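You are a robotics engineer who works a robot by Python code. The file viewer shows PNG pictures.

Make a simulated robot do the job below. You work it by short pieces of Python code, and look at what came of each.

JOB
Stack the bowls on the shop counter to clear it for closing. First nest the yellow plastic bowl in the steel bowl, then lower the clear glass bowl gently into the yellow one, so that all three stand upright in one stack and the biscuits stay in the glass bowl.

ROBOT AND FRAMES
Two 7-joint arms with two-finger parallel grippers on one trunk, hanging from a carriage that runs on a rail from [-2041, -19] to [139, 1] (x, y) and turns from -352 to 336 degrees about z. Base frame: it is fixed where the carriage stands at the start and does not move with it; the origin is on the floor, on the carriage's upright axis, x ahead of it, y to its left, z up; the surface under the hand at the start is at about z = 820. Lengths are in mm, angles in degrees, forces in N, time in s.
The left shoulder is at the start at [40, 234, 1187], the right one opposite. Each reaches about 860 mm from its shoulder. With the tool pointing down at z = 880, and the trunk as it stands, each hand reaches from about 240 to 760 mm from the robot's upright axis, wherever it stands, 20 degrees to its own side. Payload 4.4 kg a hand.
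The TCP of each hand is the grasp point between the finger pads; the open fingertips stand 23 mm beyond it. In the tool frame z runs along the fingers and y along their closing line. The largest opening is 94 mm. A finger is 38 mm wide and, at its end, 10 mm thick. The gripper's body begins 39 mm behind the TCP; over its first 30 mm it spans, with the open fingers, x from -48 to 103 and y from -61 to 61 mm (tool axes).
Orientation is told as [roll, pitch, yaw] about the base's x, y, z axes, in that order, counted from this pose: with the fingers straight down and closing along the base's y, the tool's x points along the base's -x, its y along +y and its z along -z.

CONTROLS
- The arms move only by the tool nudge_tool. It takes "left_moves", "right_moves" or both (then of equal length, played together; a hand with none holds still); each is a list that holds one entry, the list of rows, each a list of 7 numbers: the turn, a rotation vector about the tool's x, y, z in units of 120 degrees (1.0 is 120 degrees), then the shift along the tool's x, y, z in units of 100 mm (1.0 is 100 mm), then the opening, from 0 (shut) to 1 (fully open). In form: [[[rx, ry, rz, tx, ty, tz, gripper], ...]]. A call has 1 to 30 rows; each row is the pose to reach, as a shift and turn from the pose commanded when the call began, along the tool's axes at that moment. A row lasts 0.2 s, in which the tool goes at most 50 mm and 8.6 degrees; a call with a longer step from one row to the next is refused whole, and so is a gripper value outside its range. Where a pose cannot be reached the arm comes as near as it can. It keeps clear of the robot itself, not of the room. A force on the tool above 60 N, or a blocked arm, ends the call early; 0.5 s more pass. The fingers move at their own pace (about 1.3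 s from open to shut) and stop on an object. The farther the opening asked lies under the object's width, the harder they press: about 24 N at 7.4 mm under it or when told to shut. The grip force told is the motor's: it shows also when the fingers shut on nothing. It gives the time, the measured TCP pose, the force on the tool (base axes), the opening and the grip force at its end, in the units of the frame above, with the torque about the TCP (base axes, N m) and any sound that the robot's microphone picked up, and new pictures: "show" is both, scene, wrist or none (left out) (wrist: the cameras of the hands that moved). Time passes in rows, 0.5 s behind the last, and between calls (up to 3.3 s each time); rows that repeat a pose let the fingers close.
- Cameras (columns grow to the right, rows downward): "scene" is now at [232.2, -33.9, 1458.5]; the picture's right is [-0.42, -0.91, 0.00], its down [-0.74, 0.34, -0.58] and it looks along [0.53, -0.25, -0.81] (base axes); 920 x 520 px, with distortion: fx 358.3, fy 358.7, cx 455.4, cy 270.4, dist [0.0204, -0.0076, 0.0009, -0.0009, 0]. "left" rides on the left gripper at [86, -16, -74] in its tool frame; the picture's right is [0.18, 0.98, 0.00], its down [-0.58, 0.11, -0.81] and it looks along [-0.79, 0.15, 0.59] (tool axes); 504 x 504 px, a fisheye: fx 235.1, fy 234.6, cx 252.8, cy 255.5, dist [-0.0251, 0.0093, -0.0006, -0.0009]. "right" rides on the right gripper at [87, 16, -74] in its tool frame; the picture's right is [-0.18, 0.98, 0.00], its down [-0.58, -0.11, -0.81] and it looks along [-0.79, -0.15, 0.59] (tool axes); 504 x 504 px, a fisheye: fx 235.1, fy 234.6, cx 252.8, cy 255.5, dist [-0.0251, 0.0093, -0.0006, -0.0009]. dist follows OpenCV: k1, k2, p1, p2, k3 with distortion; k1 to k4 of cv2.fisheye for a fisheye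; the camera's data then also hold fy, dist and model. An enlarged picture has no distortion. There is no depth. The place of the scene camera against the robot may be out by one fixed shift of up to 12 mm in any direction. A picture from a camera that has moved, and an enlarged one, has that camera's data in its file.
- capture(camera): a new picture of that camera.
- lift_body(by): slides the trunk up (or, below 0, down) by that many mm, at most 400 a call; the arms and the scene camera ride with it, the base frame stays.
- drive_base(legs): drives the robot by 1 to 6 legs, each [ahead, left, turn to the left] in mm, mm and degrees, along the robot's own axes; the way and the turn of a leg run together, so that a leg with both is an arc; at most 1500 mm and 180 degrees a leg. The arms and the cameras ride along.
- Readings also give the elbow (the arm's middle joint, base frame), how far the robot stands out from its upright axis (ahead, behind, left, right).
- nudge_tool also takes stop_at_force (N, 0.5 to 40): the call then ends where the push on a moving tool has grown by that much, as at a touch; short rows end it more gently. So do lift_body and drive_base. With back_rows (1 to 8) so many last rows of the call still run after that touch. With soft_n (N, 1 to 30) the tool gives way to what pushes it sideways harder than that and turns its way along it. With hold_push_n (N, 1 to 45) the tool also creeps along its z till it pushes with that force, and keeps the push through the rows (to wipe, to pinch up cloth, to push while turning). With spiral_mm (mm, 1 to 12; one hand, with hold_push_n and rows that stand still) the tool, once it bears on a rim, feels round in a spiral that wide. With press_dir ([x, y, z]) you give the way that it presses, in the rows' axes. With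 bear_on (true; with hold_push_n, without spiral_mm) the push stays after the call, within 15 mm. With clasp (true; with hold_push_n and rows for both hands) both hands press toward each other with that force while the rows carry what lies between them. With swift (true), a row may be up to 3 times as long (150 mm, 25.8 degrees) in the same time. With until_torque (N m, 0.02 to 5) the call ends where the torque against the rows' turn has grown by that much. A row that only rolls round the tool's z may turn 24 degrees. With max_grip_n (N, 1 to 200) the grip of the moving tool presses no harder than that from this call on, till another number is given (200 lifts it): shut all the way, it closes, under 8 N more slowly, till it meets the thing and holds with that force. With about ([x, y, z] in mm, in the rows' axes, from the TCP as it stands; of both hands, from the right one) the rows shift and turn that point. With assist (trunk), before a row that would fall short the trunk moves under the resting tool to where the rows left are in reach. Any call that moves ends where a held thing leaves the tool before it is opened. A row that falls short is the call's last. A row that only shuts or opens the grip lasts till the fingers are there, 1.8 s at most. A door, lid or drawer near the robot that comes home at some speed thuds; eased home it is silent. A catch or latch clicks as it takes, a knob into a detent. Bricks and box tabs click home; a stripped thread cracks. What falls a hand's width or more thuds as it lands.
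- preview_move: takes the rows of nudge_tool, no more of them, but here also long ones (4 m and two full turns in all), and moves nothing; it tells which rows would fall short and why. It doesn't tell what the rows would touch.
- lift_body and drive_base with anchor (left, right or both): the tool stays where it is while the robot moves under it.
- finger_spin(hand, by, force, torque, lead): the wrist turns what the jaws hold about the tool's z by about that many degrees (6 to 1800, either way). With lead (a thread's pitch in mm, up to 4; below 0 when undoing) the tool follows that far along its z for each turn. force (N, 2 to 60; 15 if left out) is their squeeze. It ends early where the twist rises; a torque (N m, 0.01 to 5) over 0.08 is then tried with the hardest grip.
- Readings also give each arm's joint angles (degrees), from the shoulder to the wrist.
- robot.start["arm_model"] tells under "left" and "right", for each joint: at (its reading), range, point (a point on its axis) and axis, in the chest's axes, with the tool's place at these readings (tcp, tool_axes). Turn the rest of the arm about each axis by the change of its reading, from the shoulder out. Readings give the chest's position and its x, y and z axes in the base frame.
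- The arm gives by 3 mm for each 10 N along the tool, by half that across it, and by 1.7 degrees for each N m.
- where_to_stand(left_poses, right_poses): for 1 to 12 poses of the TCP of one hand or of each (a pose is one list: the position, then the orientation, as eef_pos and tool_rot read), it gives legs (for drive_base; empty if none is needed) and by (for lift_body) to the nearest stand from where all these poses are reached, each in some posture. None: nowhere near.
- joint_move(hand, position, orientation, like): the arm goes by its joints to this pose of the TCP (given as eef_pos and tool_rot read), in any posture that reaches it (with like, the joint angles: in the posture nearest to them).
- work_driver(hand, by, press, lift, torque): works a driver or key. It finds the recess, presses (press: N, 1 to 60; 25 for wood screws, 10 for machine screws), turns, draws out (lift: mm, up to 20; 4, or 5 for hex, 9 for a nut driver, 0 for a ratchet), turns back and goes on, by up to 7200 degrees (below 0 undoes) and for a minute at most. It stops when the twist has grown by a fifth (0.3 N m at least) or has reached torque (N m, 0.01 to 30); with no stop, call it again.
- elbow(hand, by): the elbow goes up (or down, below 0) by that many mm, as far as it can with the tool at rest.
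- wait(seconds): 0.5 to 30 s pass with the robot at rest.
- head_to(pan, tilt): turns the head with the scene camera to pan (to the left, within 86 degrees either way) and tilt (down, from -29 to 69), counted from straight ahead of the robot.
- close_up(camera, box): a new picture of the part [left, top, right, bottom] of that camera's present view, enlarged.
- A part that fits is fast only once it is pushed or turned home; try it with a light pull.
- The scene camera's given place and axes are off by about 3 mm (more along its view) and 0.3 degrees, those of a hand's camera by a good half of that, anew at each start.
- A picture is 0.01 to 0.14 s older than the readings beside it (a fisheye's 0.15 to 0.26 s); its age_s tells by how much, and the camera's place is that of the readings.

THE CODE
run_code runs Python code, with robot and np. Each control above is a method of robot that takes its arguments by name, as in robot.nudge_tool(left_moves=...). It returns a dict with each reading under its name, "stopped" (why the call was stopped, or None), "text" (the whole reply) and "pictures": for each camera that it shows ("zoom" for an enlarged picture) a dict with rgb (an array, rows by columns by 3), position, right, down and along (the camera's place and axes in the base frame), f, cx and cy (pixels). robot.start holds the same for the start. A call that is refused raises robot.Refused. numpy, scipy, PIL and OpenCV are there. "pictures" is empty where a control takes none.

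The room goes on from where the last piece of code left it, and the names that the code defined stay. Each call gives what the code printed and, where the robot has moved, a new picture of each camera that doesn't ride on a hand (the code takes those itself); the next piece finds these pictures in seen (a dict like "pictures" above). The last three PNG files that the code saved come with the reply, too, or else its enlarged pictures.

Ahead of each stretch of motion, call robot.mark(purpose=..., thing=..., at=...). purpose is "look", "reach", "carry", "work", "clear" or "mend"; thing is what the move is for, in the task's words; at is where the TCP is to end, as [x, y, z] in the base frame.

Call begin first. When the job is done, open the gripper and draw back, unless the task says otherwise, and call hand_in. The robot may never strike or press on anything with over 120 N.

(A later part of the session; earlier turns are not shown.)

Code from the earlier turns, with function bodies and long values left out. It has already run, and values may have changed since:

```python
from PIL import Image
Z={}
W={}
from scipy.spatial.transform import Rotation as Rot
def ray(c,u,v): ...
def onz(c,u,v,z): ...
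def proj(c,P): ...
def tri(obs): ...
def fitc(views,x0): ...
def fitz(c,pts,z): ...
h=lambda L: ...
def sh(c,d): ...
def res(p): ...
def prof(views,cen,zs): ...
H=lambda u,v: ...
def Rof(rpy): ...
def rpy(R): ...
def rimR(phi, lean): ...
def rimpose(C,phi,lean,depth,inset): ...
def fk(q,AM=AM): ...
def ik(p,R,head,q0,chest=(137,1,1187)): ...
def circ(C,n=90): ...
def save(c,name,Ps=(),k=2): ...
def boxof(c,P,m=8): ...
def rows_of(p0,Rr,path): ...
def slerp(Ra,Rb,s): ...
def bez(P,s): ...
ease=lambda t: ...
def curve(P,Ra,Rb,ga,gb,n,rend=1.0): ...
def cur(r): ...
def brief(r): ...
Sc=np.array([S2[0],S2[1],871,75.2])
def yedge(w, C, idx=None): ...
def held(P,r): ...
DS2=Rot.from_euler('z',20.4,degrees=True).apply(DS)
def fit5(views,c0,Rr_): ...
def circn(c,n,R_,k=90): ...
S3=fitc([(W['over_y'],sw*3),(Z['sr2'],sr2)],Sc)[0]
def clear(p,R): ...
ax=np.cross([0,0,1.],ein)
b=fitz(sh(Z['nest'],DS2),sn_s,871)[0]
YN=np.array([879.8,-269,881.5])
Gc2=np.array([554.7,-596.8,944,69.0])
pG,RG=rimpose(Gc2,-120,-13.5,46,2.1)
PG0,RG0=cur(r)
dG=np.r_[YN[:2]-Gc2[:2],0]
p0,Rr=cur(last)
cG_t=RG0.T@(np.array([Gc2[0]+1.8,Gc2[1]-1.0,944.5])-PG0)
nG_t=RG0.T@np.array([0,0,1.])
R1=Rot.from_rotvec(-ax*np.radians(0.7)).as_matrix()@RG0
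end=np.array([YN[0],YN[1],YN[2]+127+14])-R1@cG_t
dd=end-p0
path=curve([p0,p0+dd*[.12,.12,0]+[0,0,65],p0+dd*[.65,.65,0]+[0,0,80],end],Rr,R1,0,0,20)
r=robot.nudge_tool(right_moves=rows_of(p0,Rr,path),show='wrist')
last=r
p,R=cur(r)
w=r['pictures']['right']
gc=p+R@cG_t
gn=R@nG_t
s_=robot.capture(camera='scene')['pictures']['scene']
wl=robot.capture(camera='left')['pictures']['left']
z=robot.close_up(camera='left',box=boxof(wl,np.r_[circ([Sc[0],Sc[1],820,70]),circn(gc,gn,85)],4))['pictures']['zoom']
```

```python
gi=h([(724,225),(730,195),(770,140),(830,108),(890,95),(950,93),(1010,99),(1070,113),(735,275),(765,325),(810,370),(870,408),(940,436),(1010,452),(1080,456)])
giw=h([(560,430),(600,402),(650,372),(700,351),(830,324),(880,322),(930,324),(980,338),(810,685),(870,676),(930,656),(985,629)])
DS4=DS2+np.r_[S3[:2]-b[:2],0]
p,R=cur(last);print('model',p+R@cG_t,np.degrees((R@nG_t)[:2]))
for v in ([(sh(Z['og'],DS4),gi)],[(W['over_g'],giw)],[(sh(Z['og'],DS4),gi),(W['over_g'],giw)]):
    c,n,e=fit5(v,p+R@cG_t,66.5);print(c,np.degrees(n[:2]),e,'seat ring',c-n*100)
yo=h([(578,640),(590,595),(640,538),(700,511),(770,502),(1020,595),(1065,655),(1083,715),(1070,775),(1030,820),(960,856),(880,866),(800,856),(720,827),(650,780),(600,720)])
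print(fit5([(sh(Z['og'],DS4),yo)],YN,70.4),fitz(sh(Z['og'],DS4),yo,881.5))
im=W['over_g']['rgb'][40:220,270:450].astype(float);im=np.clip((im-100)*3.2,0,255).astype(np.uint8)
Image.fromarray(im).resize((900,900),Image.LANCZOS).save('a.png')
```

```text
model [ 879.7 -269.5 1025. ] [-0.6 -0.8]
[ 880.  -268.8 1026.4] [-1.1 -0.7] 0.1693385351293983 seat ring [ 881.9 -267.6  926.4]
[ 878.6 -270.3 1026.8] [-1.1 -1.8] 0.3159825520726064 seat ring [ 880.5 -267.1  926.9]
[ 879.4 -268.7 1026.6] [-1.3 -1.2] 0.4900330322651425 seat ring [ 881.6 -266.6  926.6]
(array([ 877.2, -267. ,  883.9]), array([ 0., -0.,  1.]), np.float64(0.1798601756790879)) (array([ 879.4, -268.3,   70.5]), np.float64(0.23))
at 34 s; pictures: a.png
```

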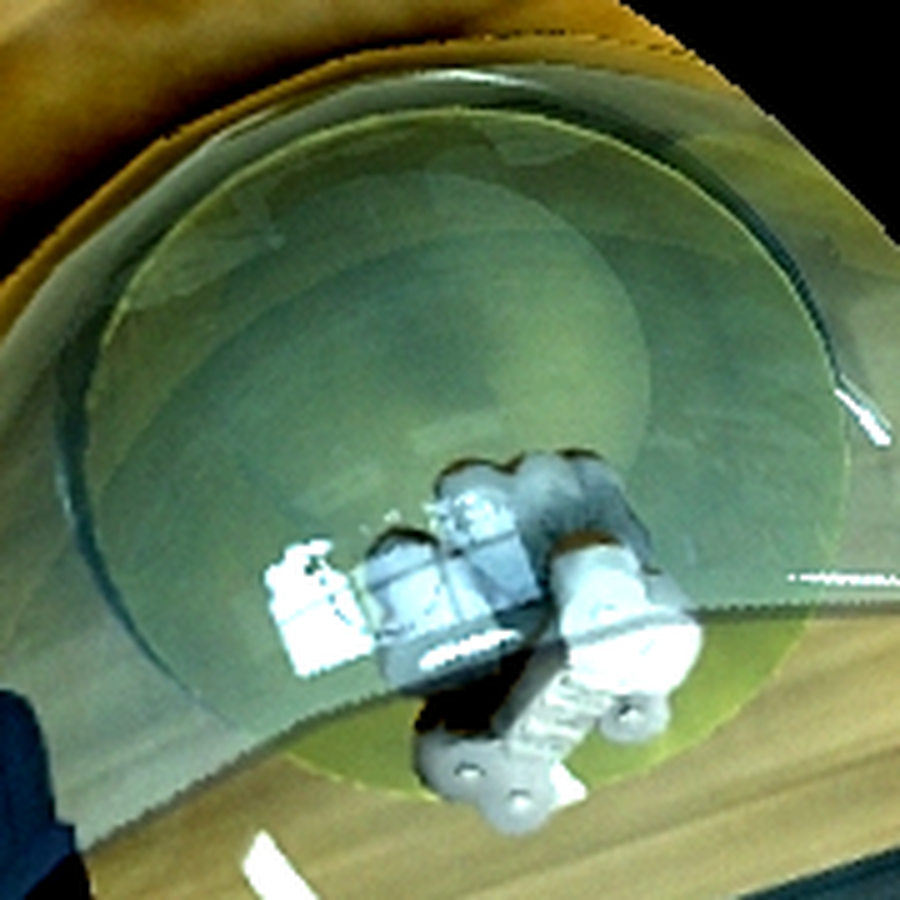

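```python
yg=[((u+.5)/5-.5+270,(v+.5)/5-.5+40) for u,v in [(460,106),(560,122),(660,160),(740,220),(800,305),(838,400),(848,480),(832,570),(790,655),(730,720),(640,772),(420,800),(340,782),(290,752),(140,640),(100,560),(86,450),(100,350),(140,260),(210,190),(300,138),(380,113)]]
yf=fitz(W['over_g'],yg,882);print(yf,fit5([(W['over_g'],yg)],YN,70.4))
tgt=(yf[0][:2]+np.array([879.4,-268.3]))/2;print(tgt)
assert np.linalg.norm(tgt-YN[:2])<4
p0,Rr=cur(last)
gc=np.array([879.5,-269.1,1026.5]);gn=np.r_[np.radians([-1.0,-1.0]),1];gn/=np.linalg.norm(gn)
cG_t=Rr.T@(gc-p0);nG_t=Rr.T@gn
R1=Rot.from_rotvec(np.cross(gn,[0,0,1.])).as_matrix()@Rr
p1=np.r_[tgt,gc[2]]-R1@cG_t
dz=np.cumsum([2,4,5,5,5,4,3,2.5,2]+[1.5]*13)
path=[(p0+(p1-p0)*min(1,(i+1)/6)-[0,0,d_],slerp(Rr,R1,min(1,(i+1)/6)),0) for i,d_ in enumerate(dz)]
robot.mark(purpose='carry',thing='clear glass bowl',at=[float(x) for x in (p1-[0,0,42]).round()])
r=robot.nudge_tool(right_moves=rows_of(p0,Rr,path),show='wrist',stop_at_force=4);last=r;brief(r);print(p1,rpy(R1))
p,R=cur(r);print(p+R@cG_t,np.degrees((R@nG_t)[:2]))
save(r['pictures']['right'],'a.png')
BOX=[535,155,645,270]
z=robot.close_up(camera='scene',box=BOX)['pictures']['zoom'];Z['seat']=z;save(z,'b.png',[],2)
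```

```text
(array([ 881.7, -267.4,   69.4]), np.float64(0.55)) (array([ 883.1, -267.8,  879.2]), array([-0., -0.,  1.]), np.float64(0.5325022542458273))
[ 880.5 -267.9]
stopped stopped in row 16 (right hand): the force on the tool changed by as much as was asked; the commanded pose now lies on the row's line, as far along as the tool got
time_s 38.0
right_eef_pos [840.3, -330.8, 963.1]
right_tool_rot [-13.0, 0.5, -29.6]
right_ft_force [1.1, 0.4, -3.1]
right_moment [-0.24, 0.07, -0.01]
right_grip_width 8.8
right_grasp_force 23.8
right_joint angles [67.6, 58.6, -63.6, 67.4, 69.7, -103.0, 55.0]
right_elbow [556.6, -415.9, 1117.4]
chest position [133.8, 1.2, 1187.6]
[ 842.4 -330.3 1002.9] [-13.2   0.4 -30. ]
[ 878.  -268.2  986.9] [ 0.  -0.2]
at 38 s; pictures: scene, a.png, b.png
```

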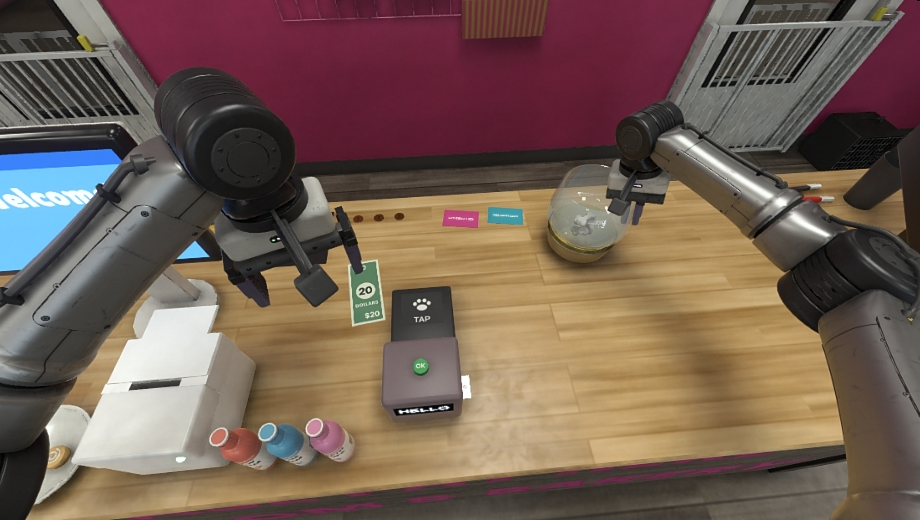

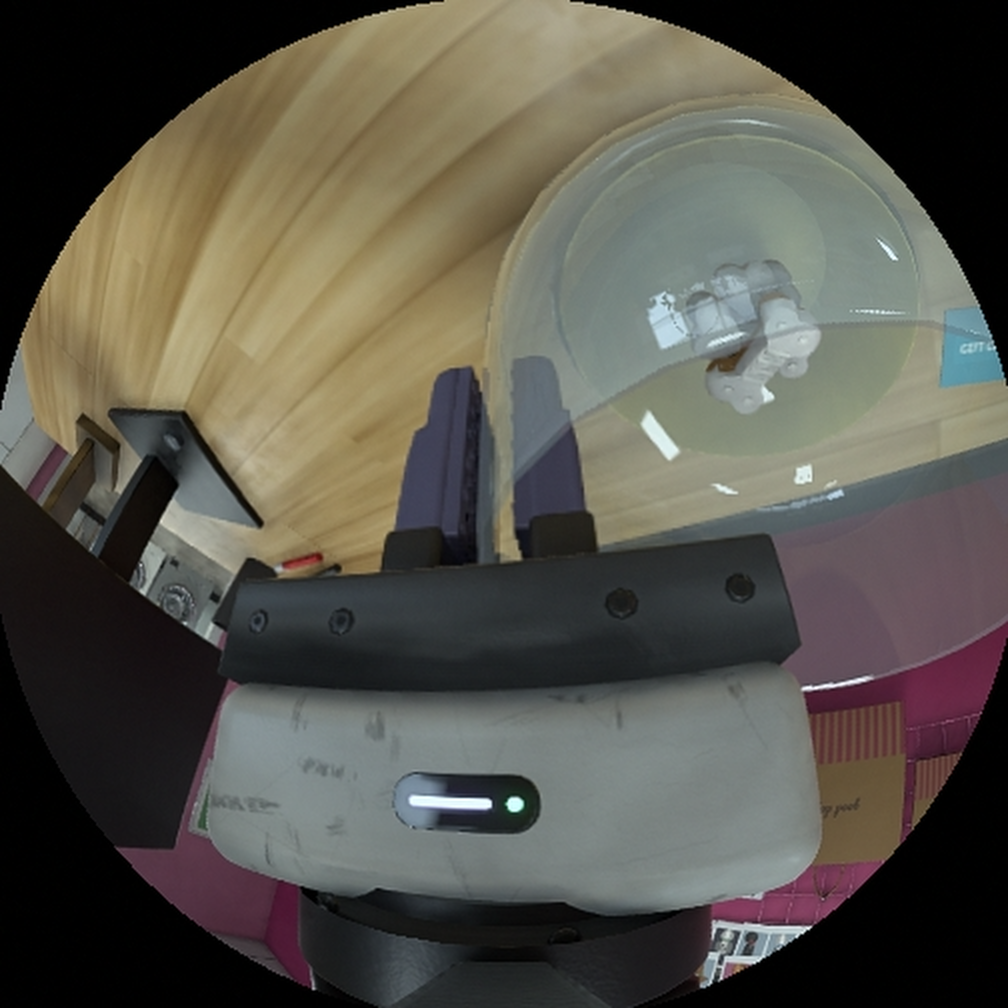

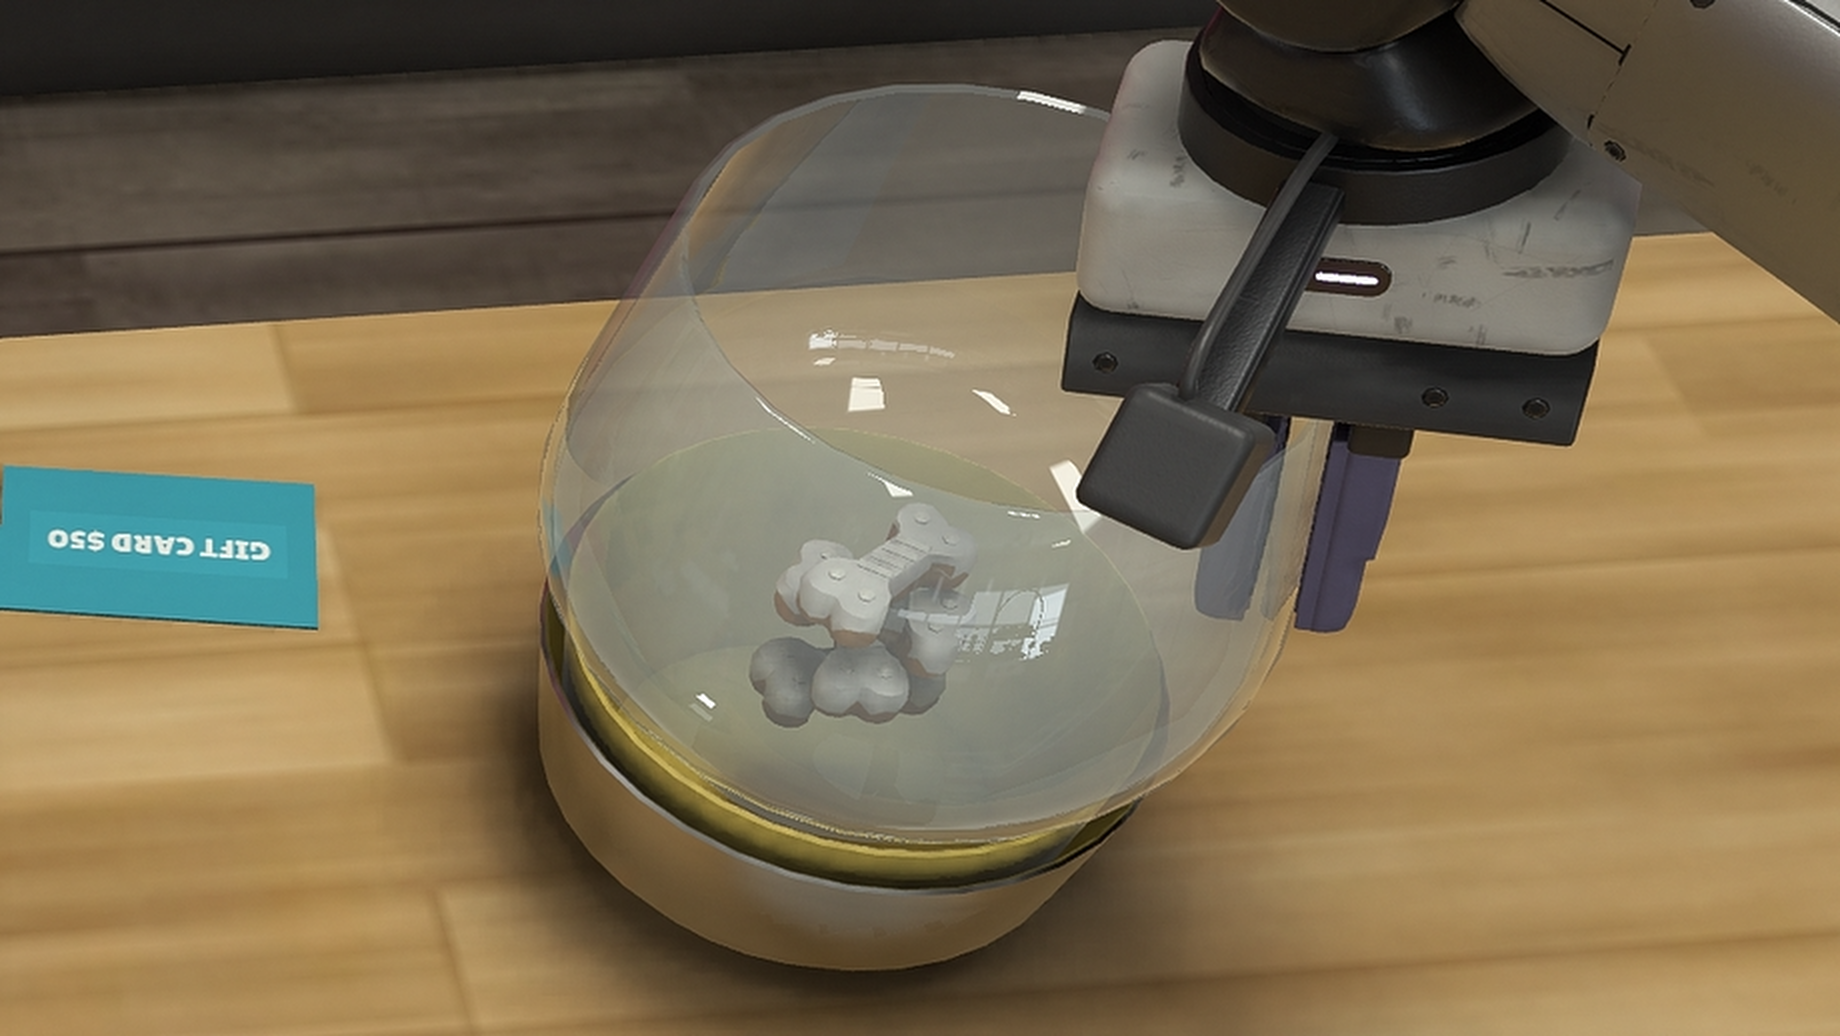

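```python
p0,Rr=cur(last)
path=[(p0+np.array([1.0,0.3,-1.8])*s,Rr,0) for s in (.25,.5,.75,1)]
r=robot.nudge_tool(right_moves=rows_of(p0,Rr,path));last=r;brief(r)
p,R=cur(r);print(p+R@cG_t,np.degrees((R@nG_t)[:2]))
z=robot.close_up(camera='scene',box=BOX)['pictures']['zoom'];Z['seat']=z;save(z,'b.png',[],2)
```

```text
stopped None
time_s 39.0
right_eef_pos [840.5, -330.6, 962.8]
right_tool_rot [-12.9, 0.5, -29.5]
right_ft_force [-0.1, 0.2, -1.2]
right_moment [-0.16, 0.09, -0.06]
right_grip_width 8.8
right_grasp_force 24.0
right_joint angles [67.5, 58.6, -63.5, 67.4, 69.8, -102.9, 55.0]
right_elbow [556.6, -415.9, 1117.4]
chest position [134.0, 1.0, 1187.7]
[ 878.1 -268.   986.7] [-0.  -0.3]
at 39 s; pictures: scene, b.png
```

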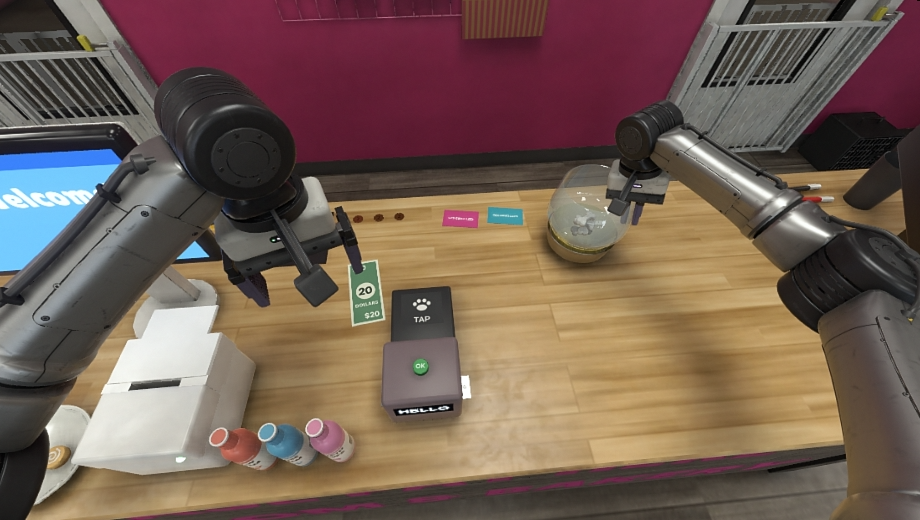

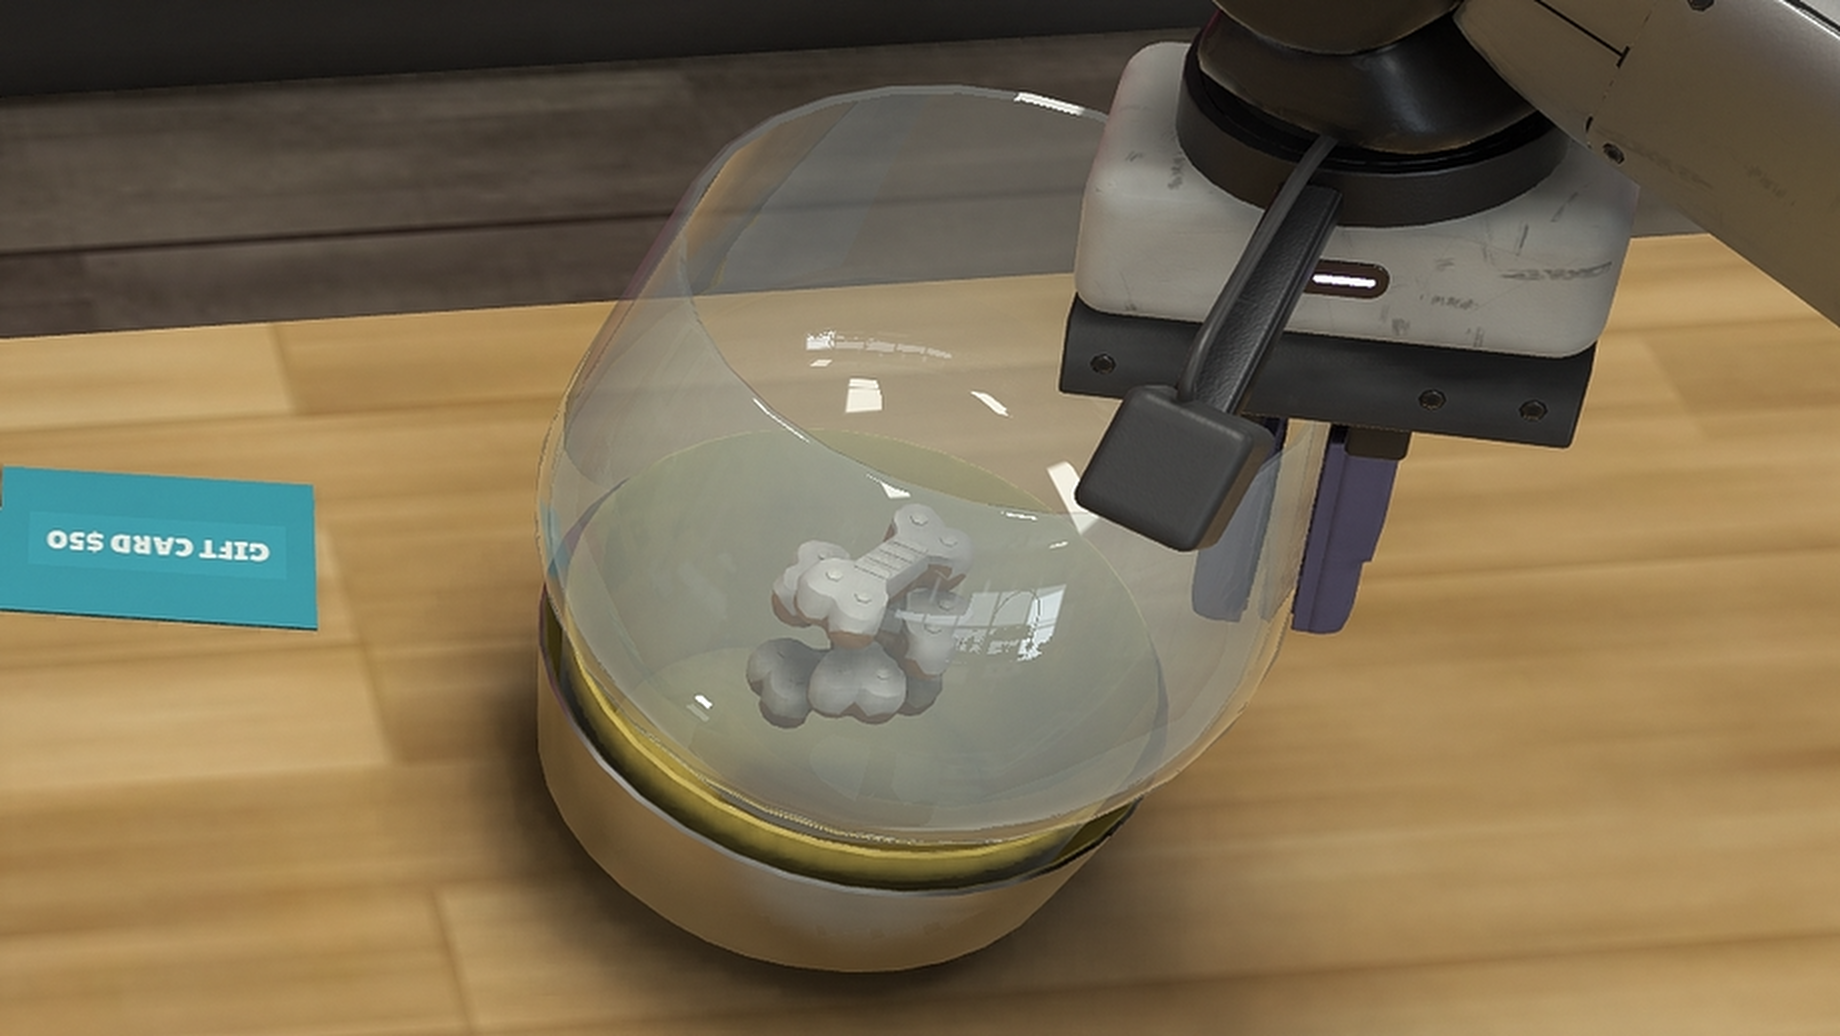

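```python
p0,Rr=cur(last)
u=-Rr[:,2]
pu=p0+u*68;pe=np.array([735,-390,1070.]);Re=Rof([0,0,-30])
path=[(p0,Rr,0.38)]+[(p0+u*d_,Rr,0.38) for d_ in (8,25,46,68)]
for s in (.2,.42,.63,.82,.95,1):
    path.append((bez([pu,pu+u*45,pe],s),slerp(Rr,Re,s),0.38+0.62*s))
rows=rows_of(p0,Rr,path)
t=robot.preview_move(right_moves=rows)['text'];print(t)
assert 'every row' in t
robot.mark(purpose='clear',thing='clear glass bowl',at=[float(x) for x in pe])
r=robot.nudge_tool(right_moves=rows,show='wrist');last=r;brief(r)
save(r['pictures']['right'],'a.png')
z=robot.close_up(camera='scene',box=BOX)['pictures']['zoom'];Z['fin']=z;save(z,'b.png',[],2)
```

```text
every row is in reach
stopped None
time_s 42.3
right_eef_pos [737.0, -388.0, 1068.9]
right_tool_rot [-0.5, -0.1, -30.2]
right_ft_force [0.2, -1.2, -1.0]
right_moment [-0.02, 0.03, 0.01]
right_grip_width 93.9
right_grasp_force 0.1
right_joint angles [62.3, 83.4, -52.2, 95.3, 87.6, -100.8, 61.3]
right_elbow [446.4, -527.5, 1171.9]
chest position [134.1, 1.2, 1187.7]
at 42 s; pictures: scene, a.png, b.png
```

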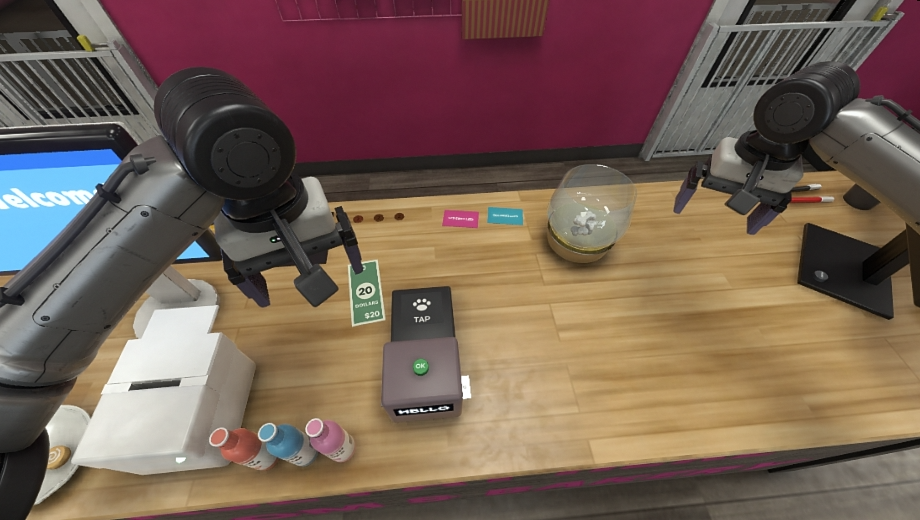

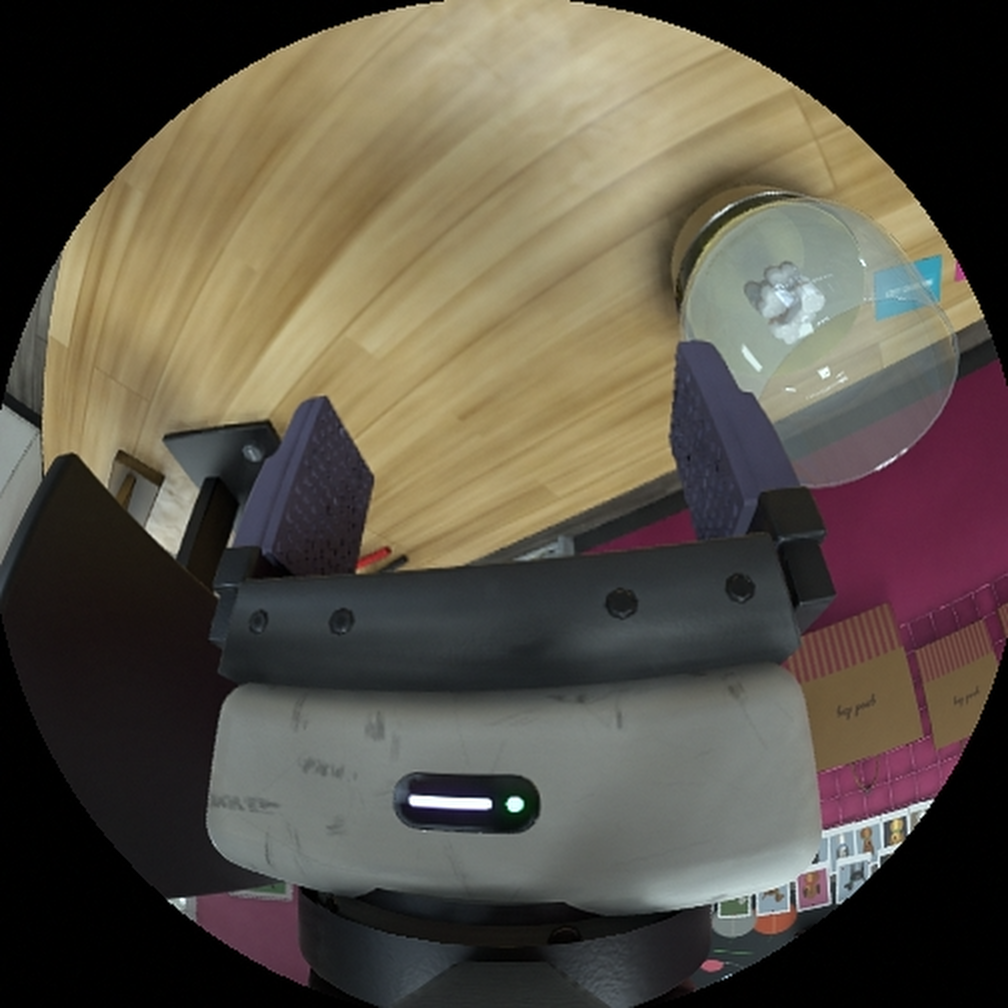

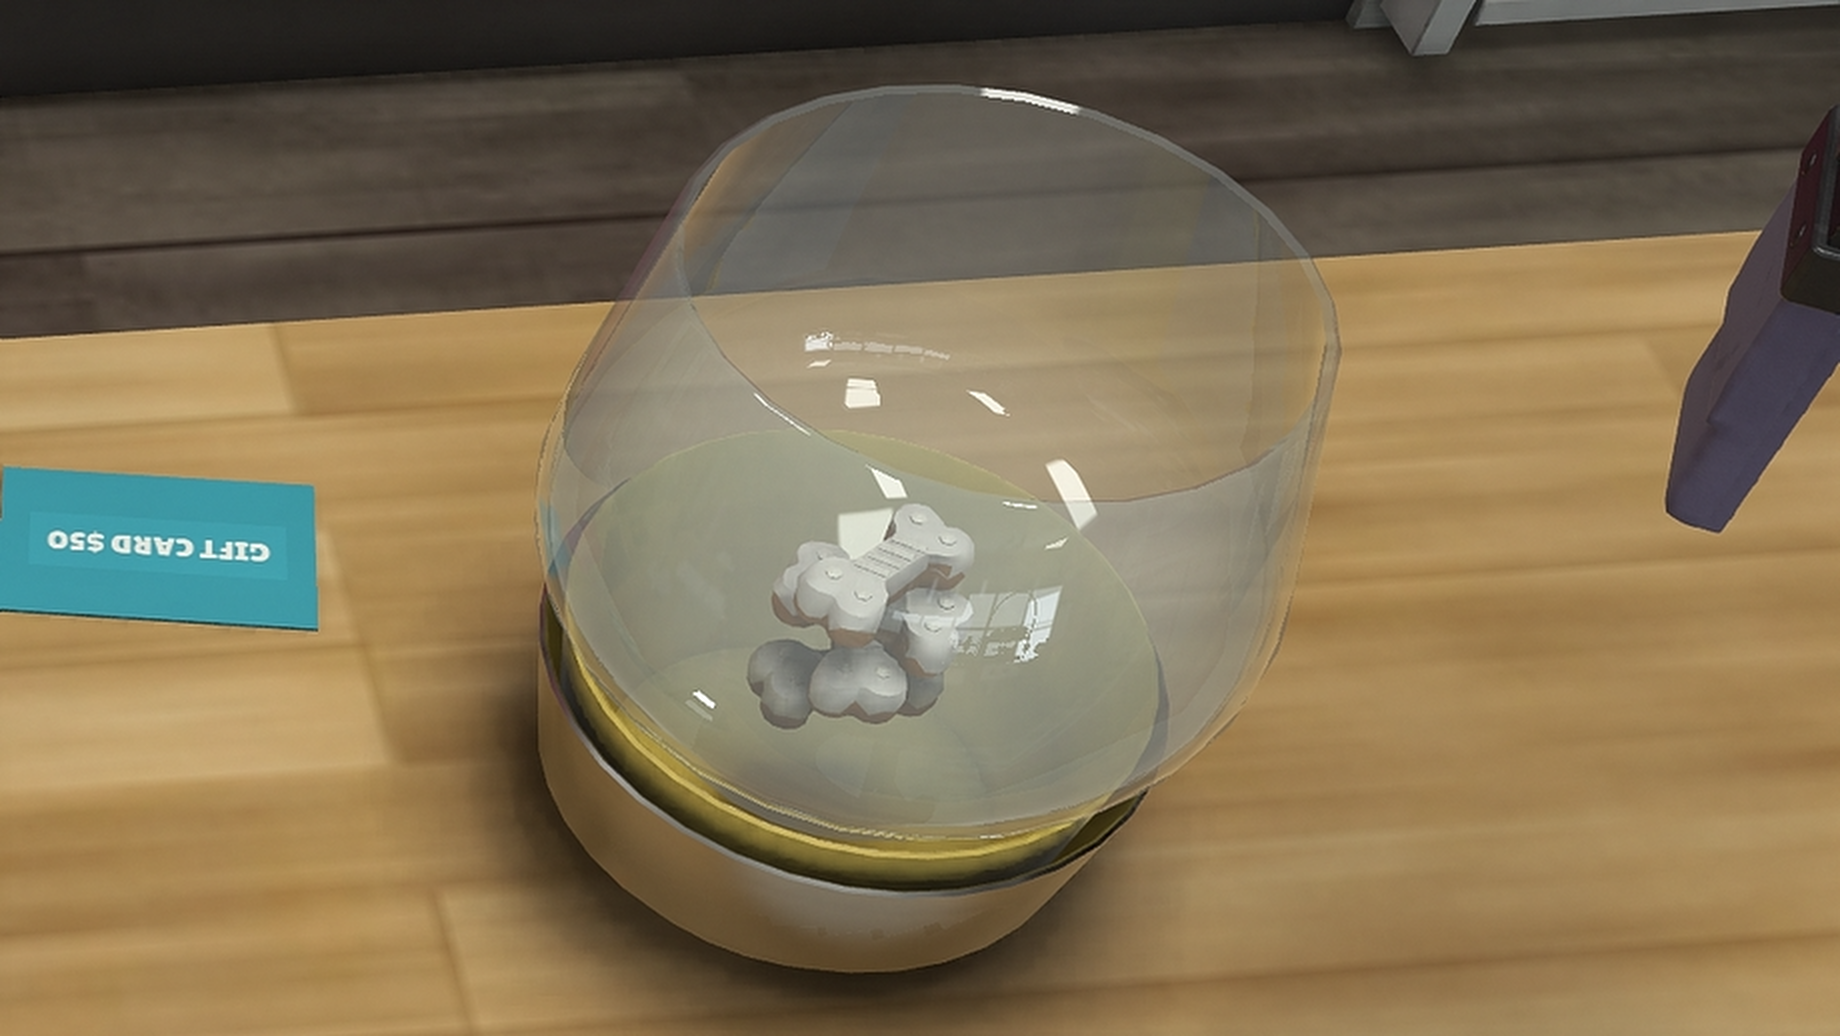

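```python
gf=h([(683,240),(697,195),(730,150),(790,116),(860,98),(940,93),(1010,100),(1080,115),(1170,148),(1250,203),(1300,265),(1322,325),(1317,390),(1290,435),(1240,470),(1180,492),(1110,501),(1030,499),(950,485),(870,459),(790,418),(730,365),(695,305)])
c,n,e=fit5([(sh(Z['fin'],DS4),gf)],[879,-268,986],66.5);print('glass',c,np.degrees(n[:2]),e)
```

```text
glass [ 873.3 -263.5  995. ] [1.7 0.1] 0.39399271452800244
at 42 s; pictures: none, as the robot has not moved
```

Request:
hand_in()

```text
Handed in.
```

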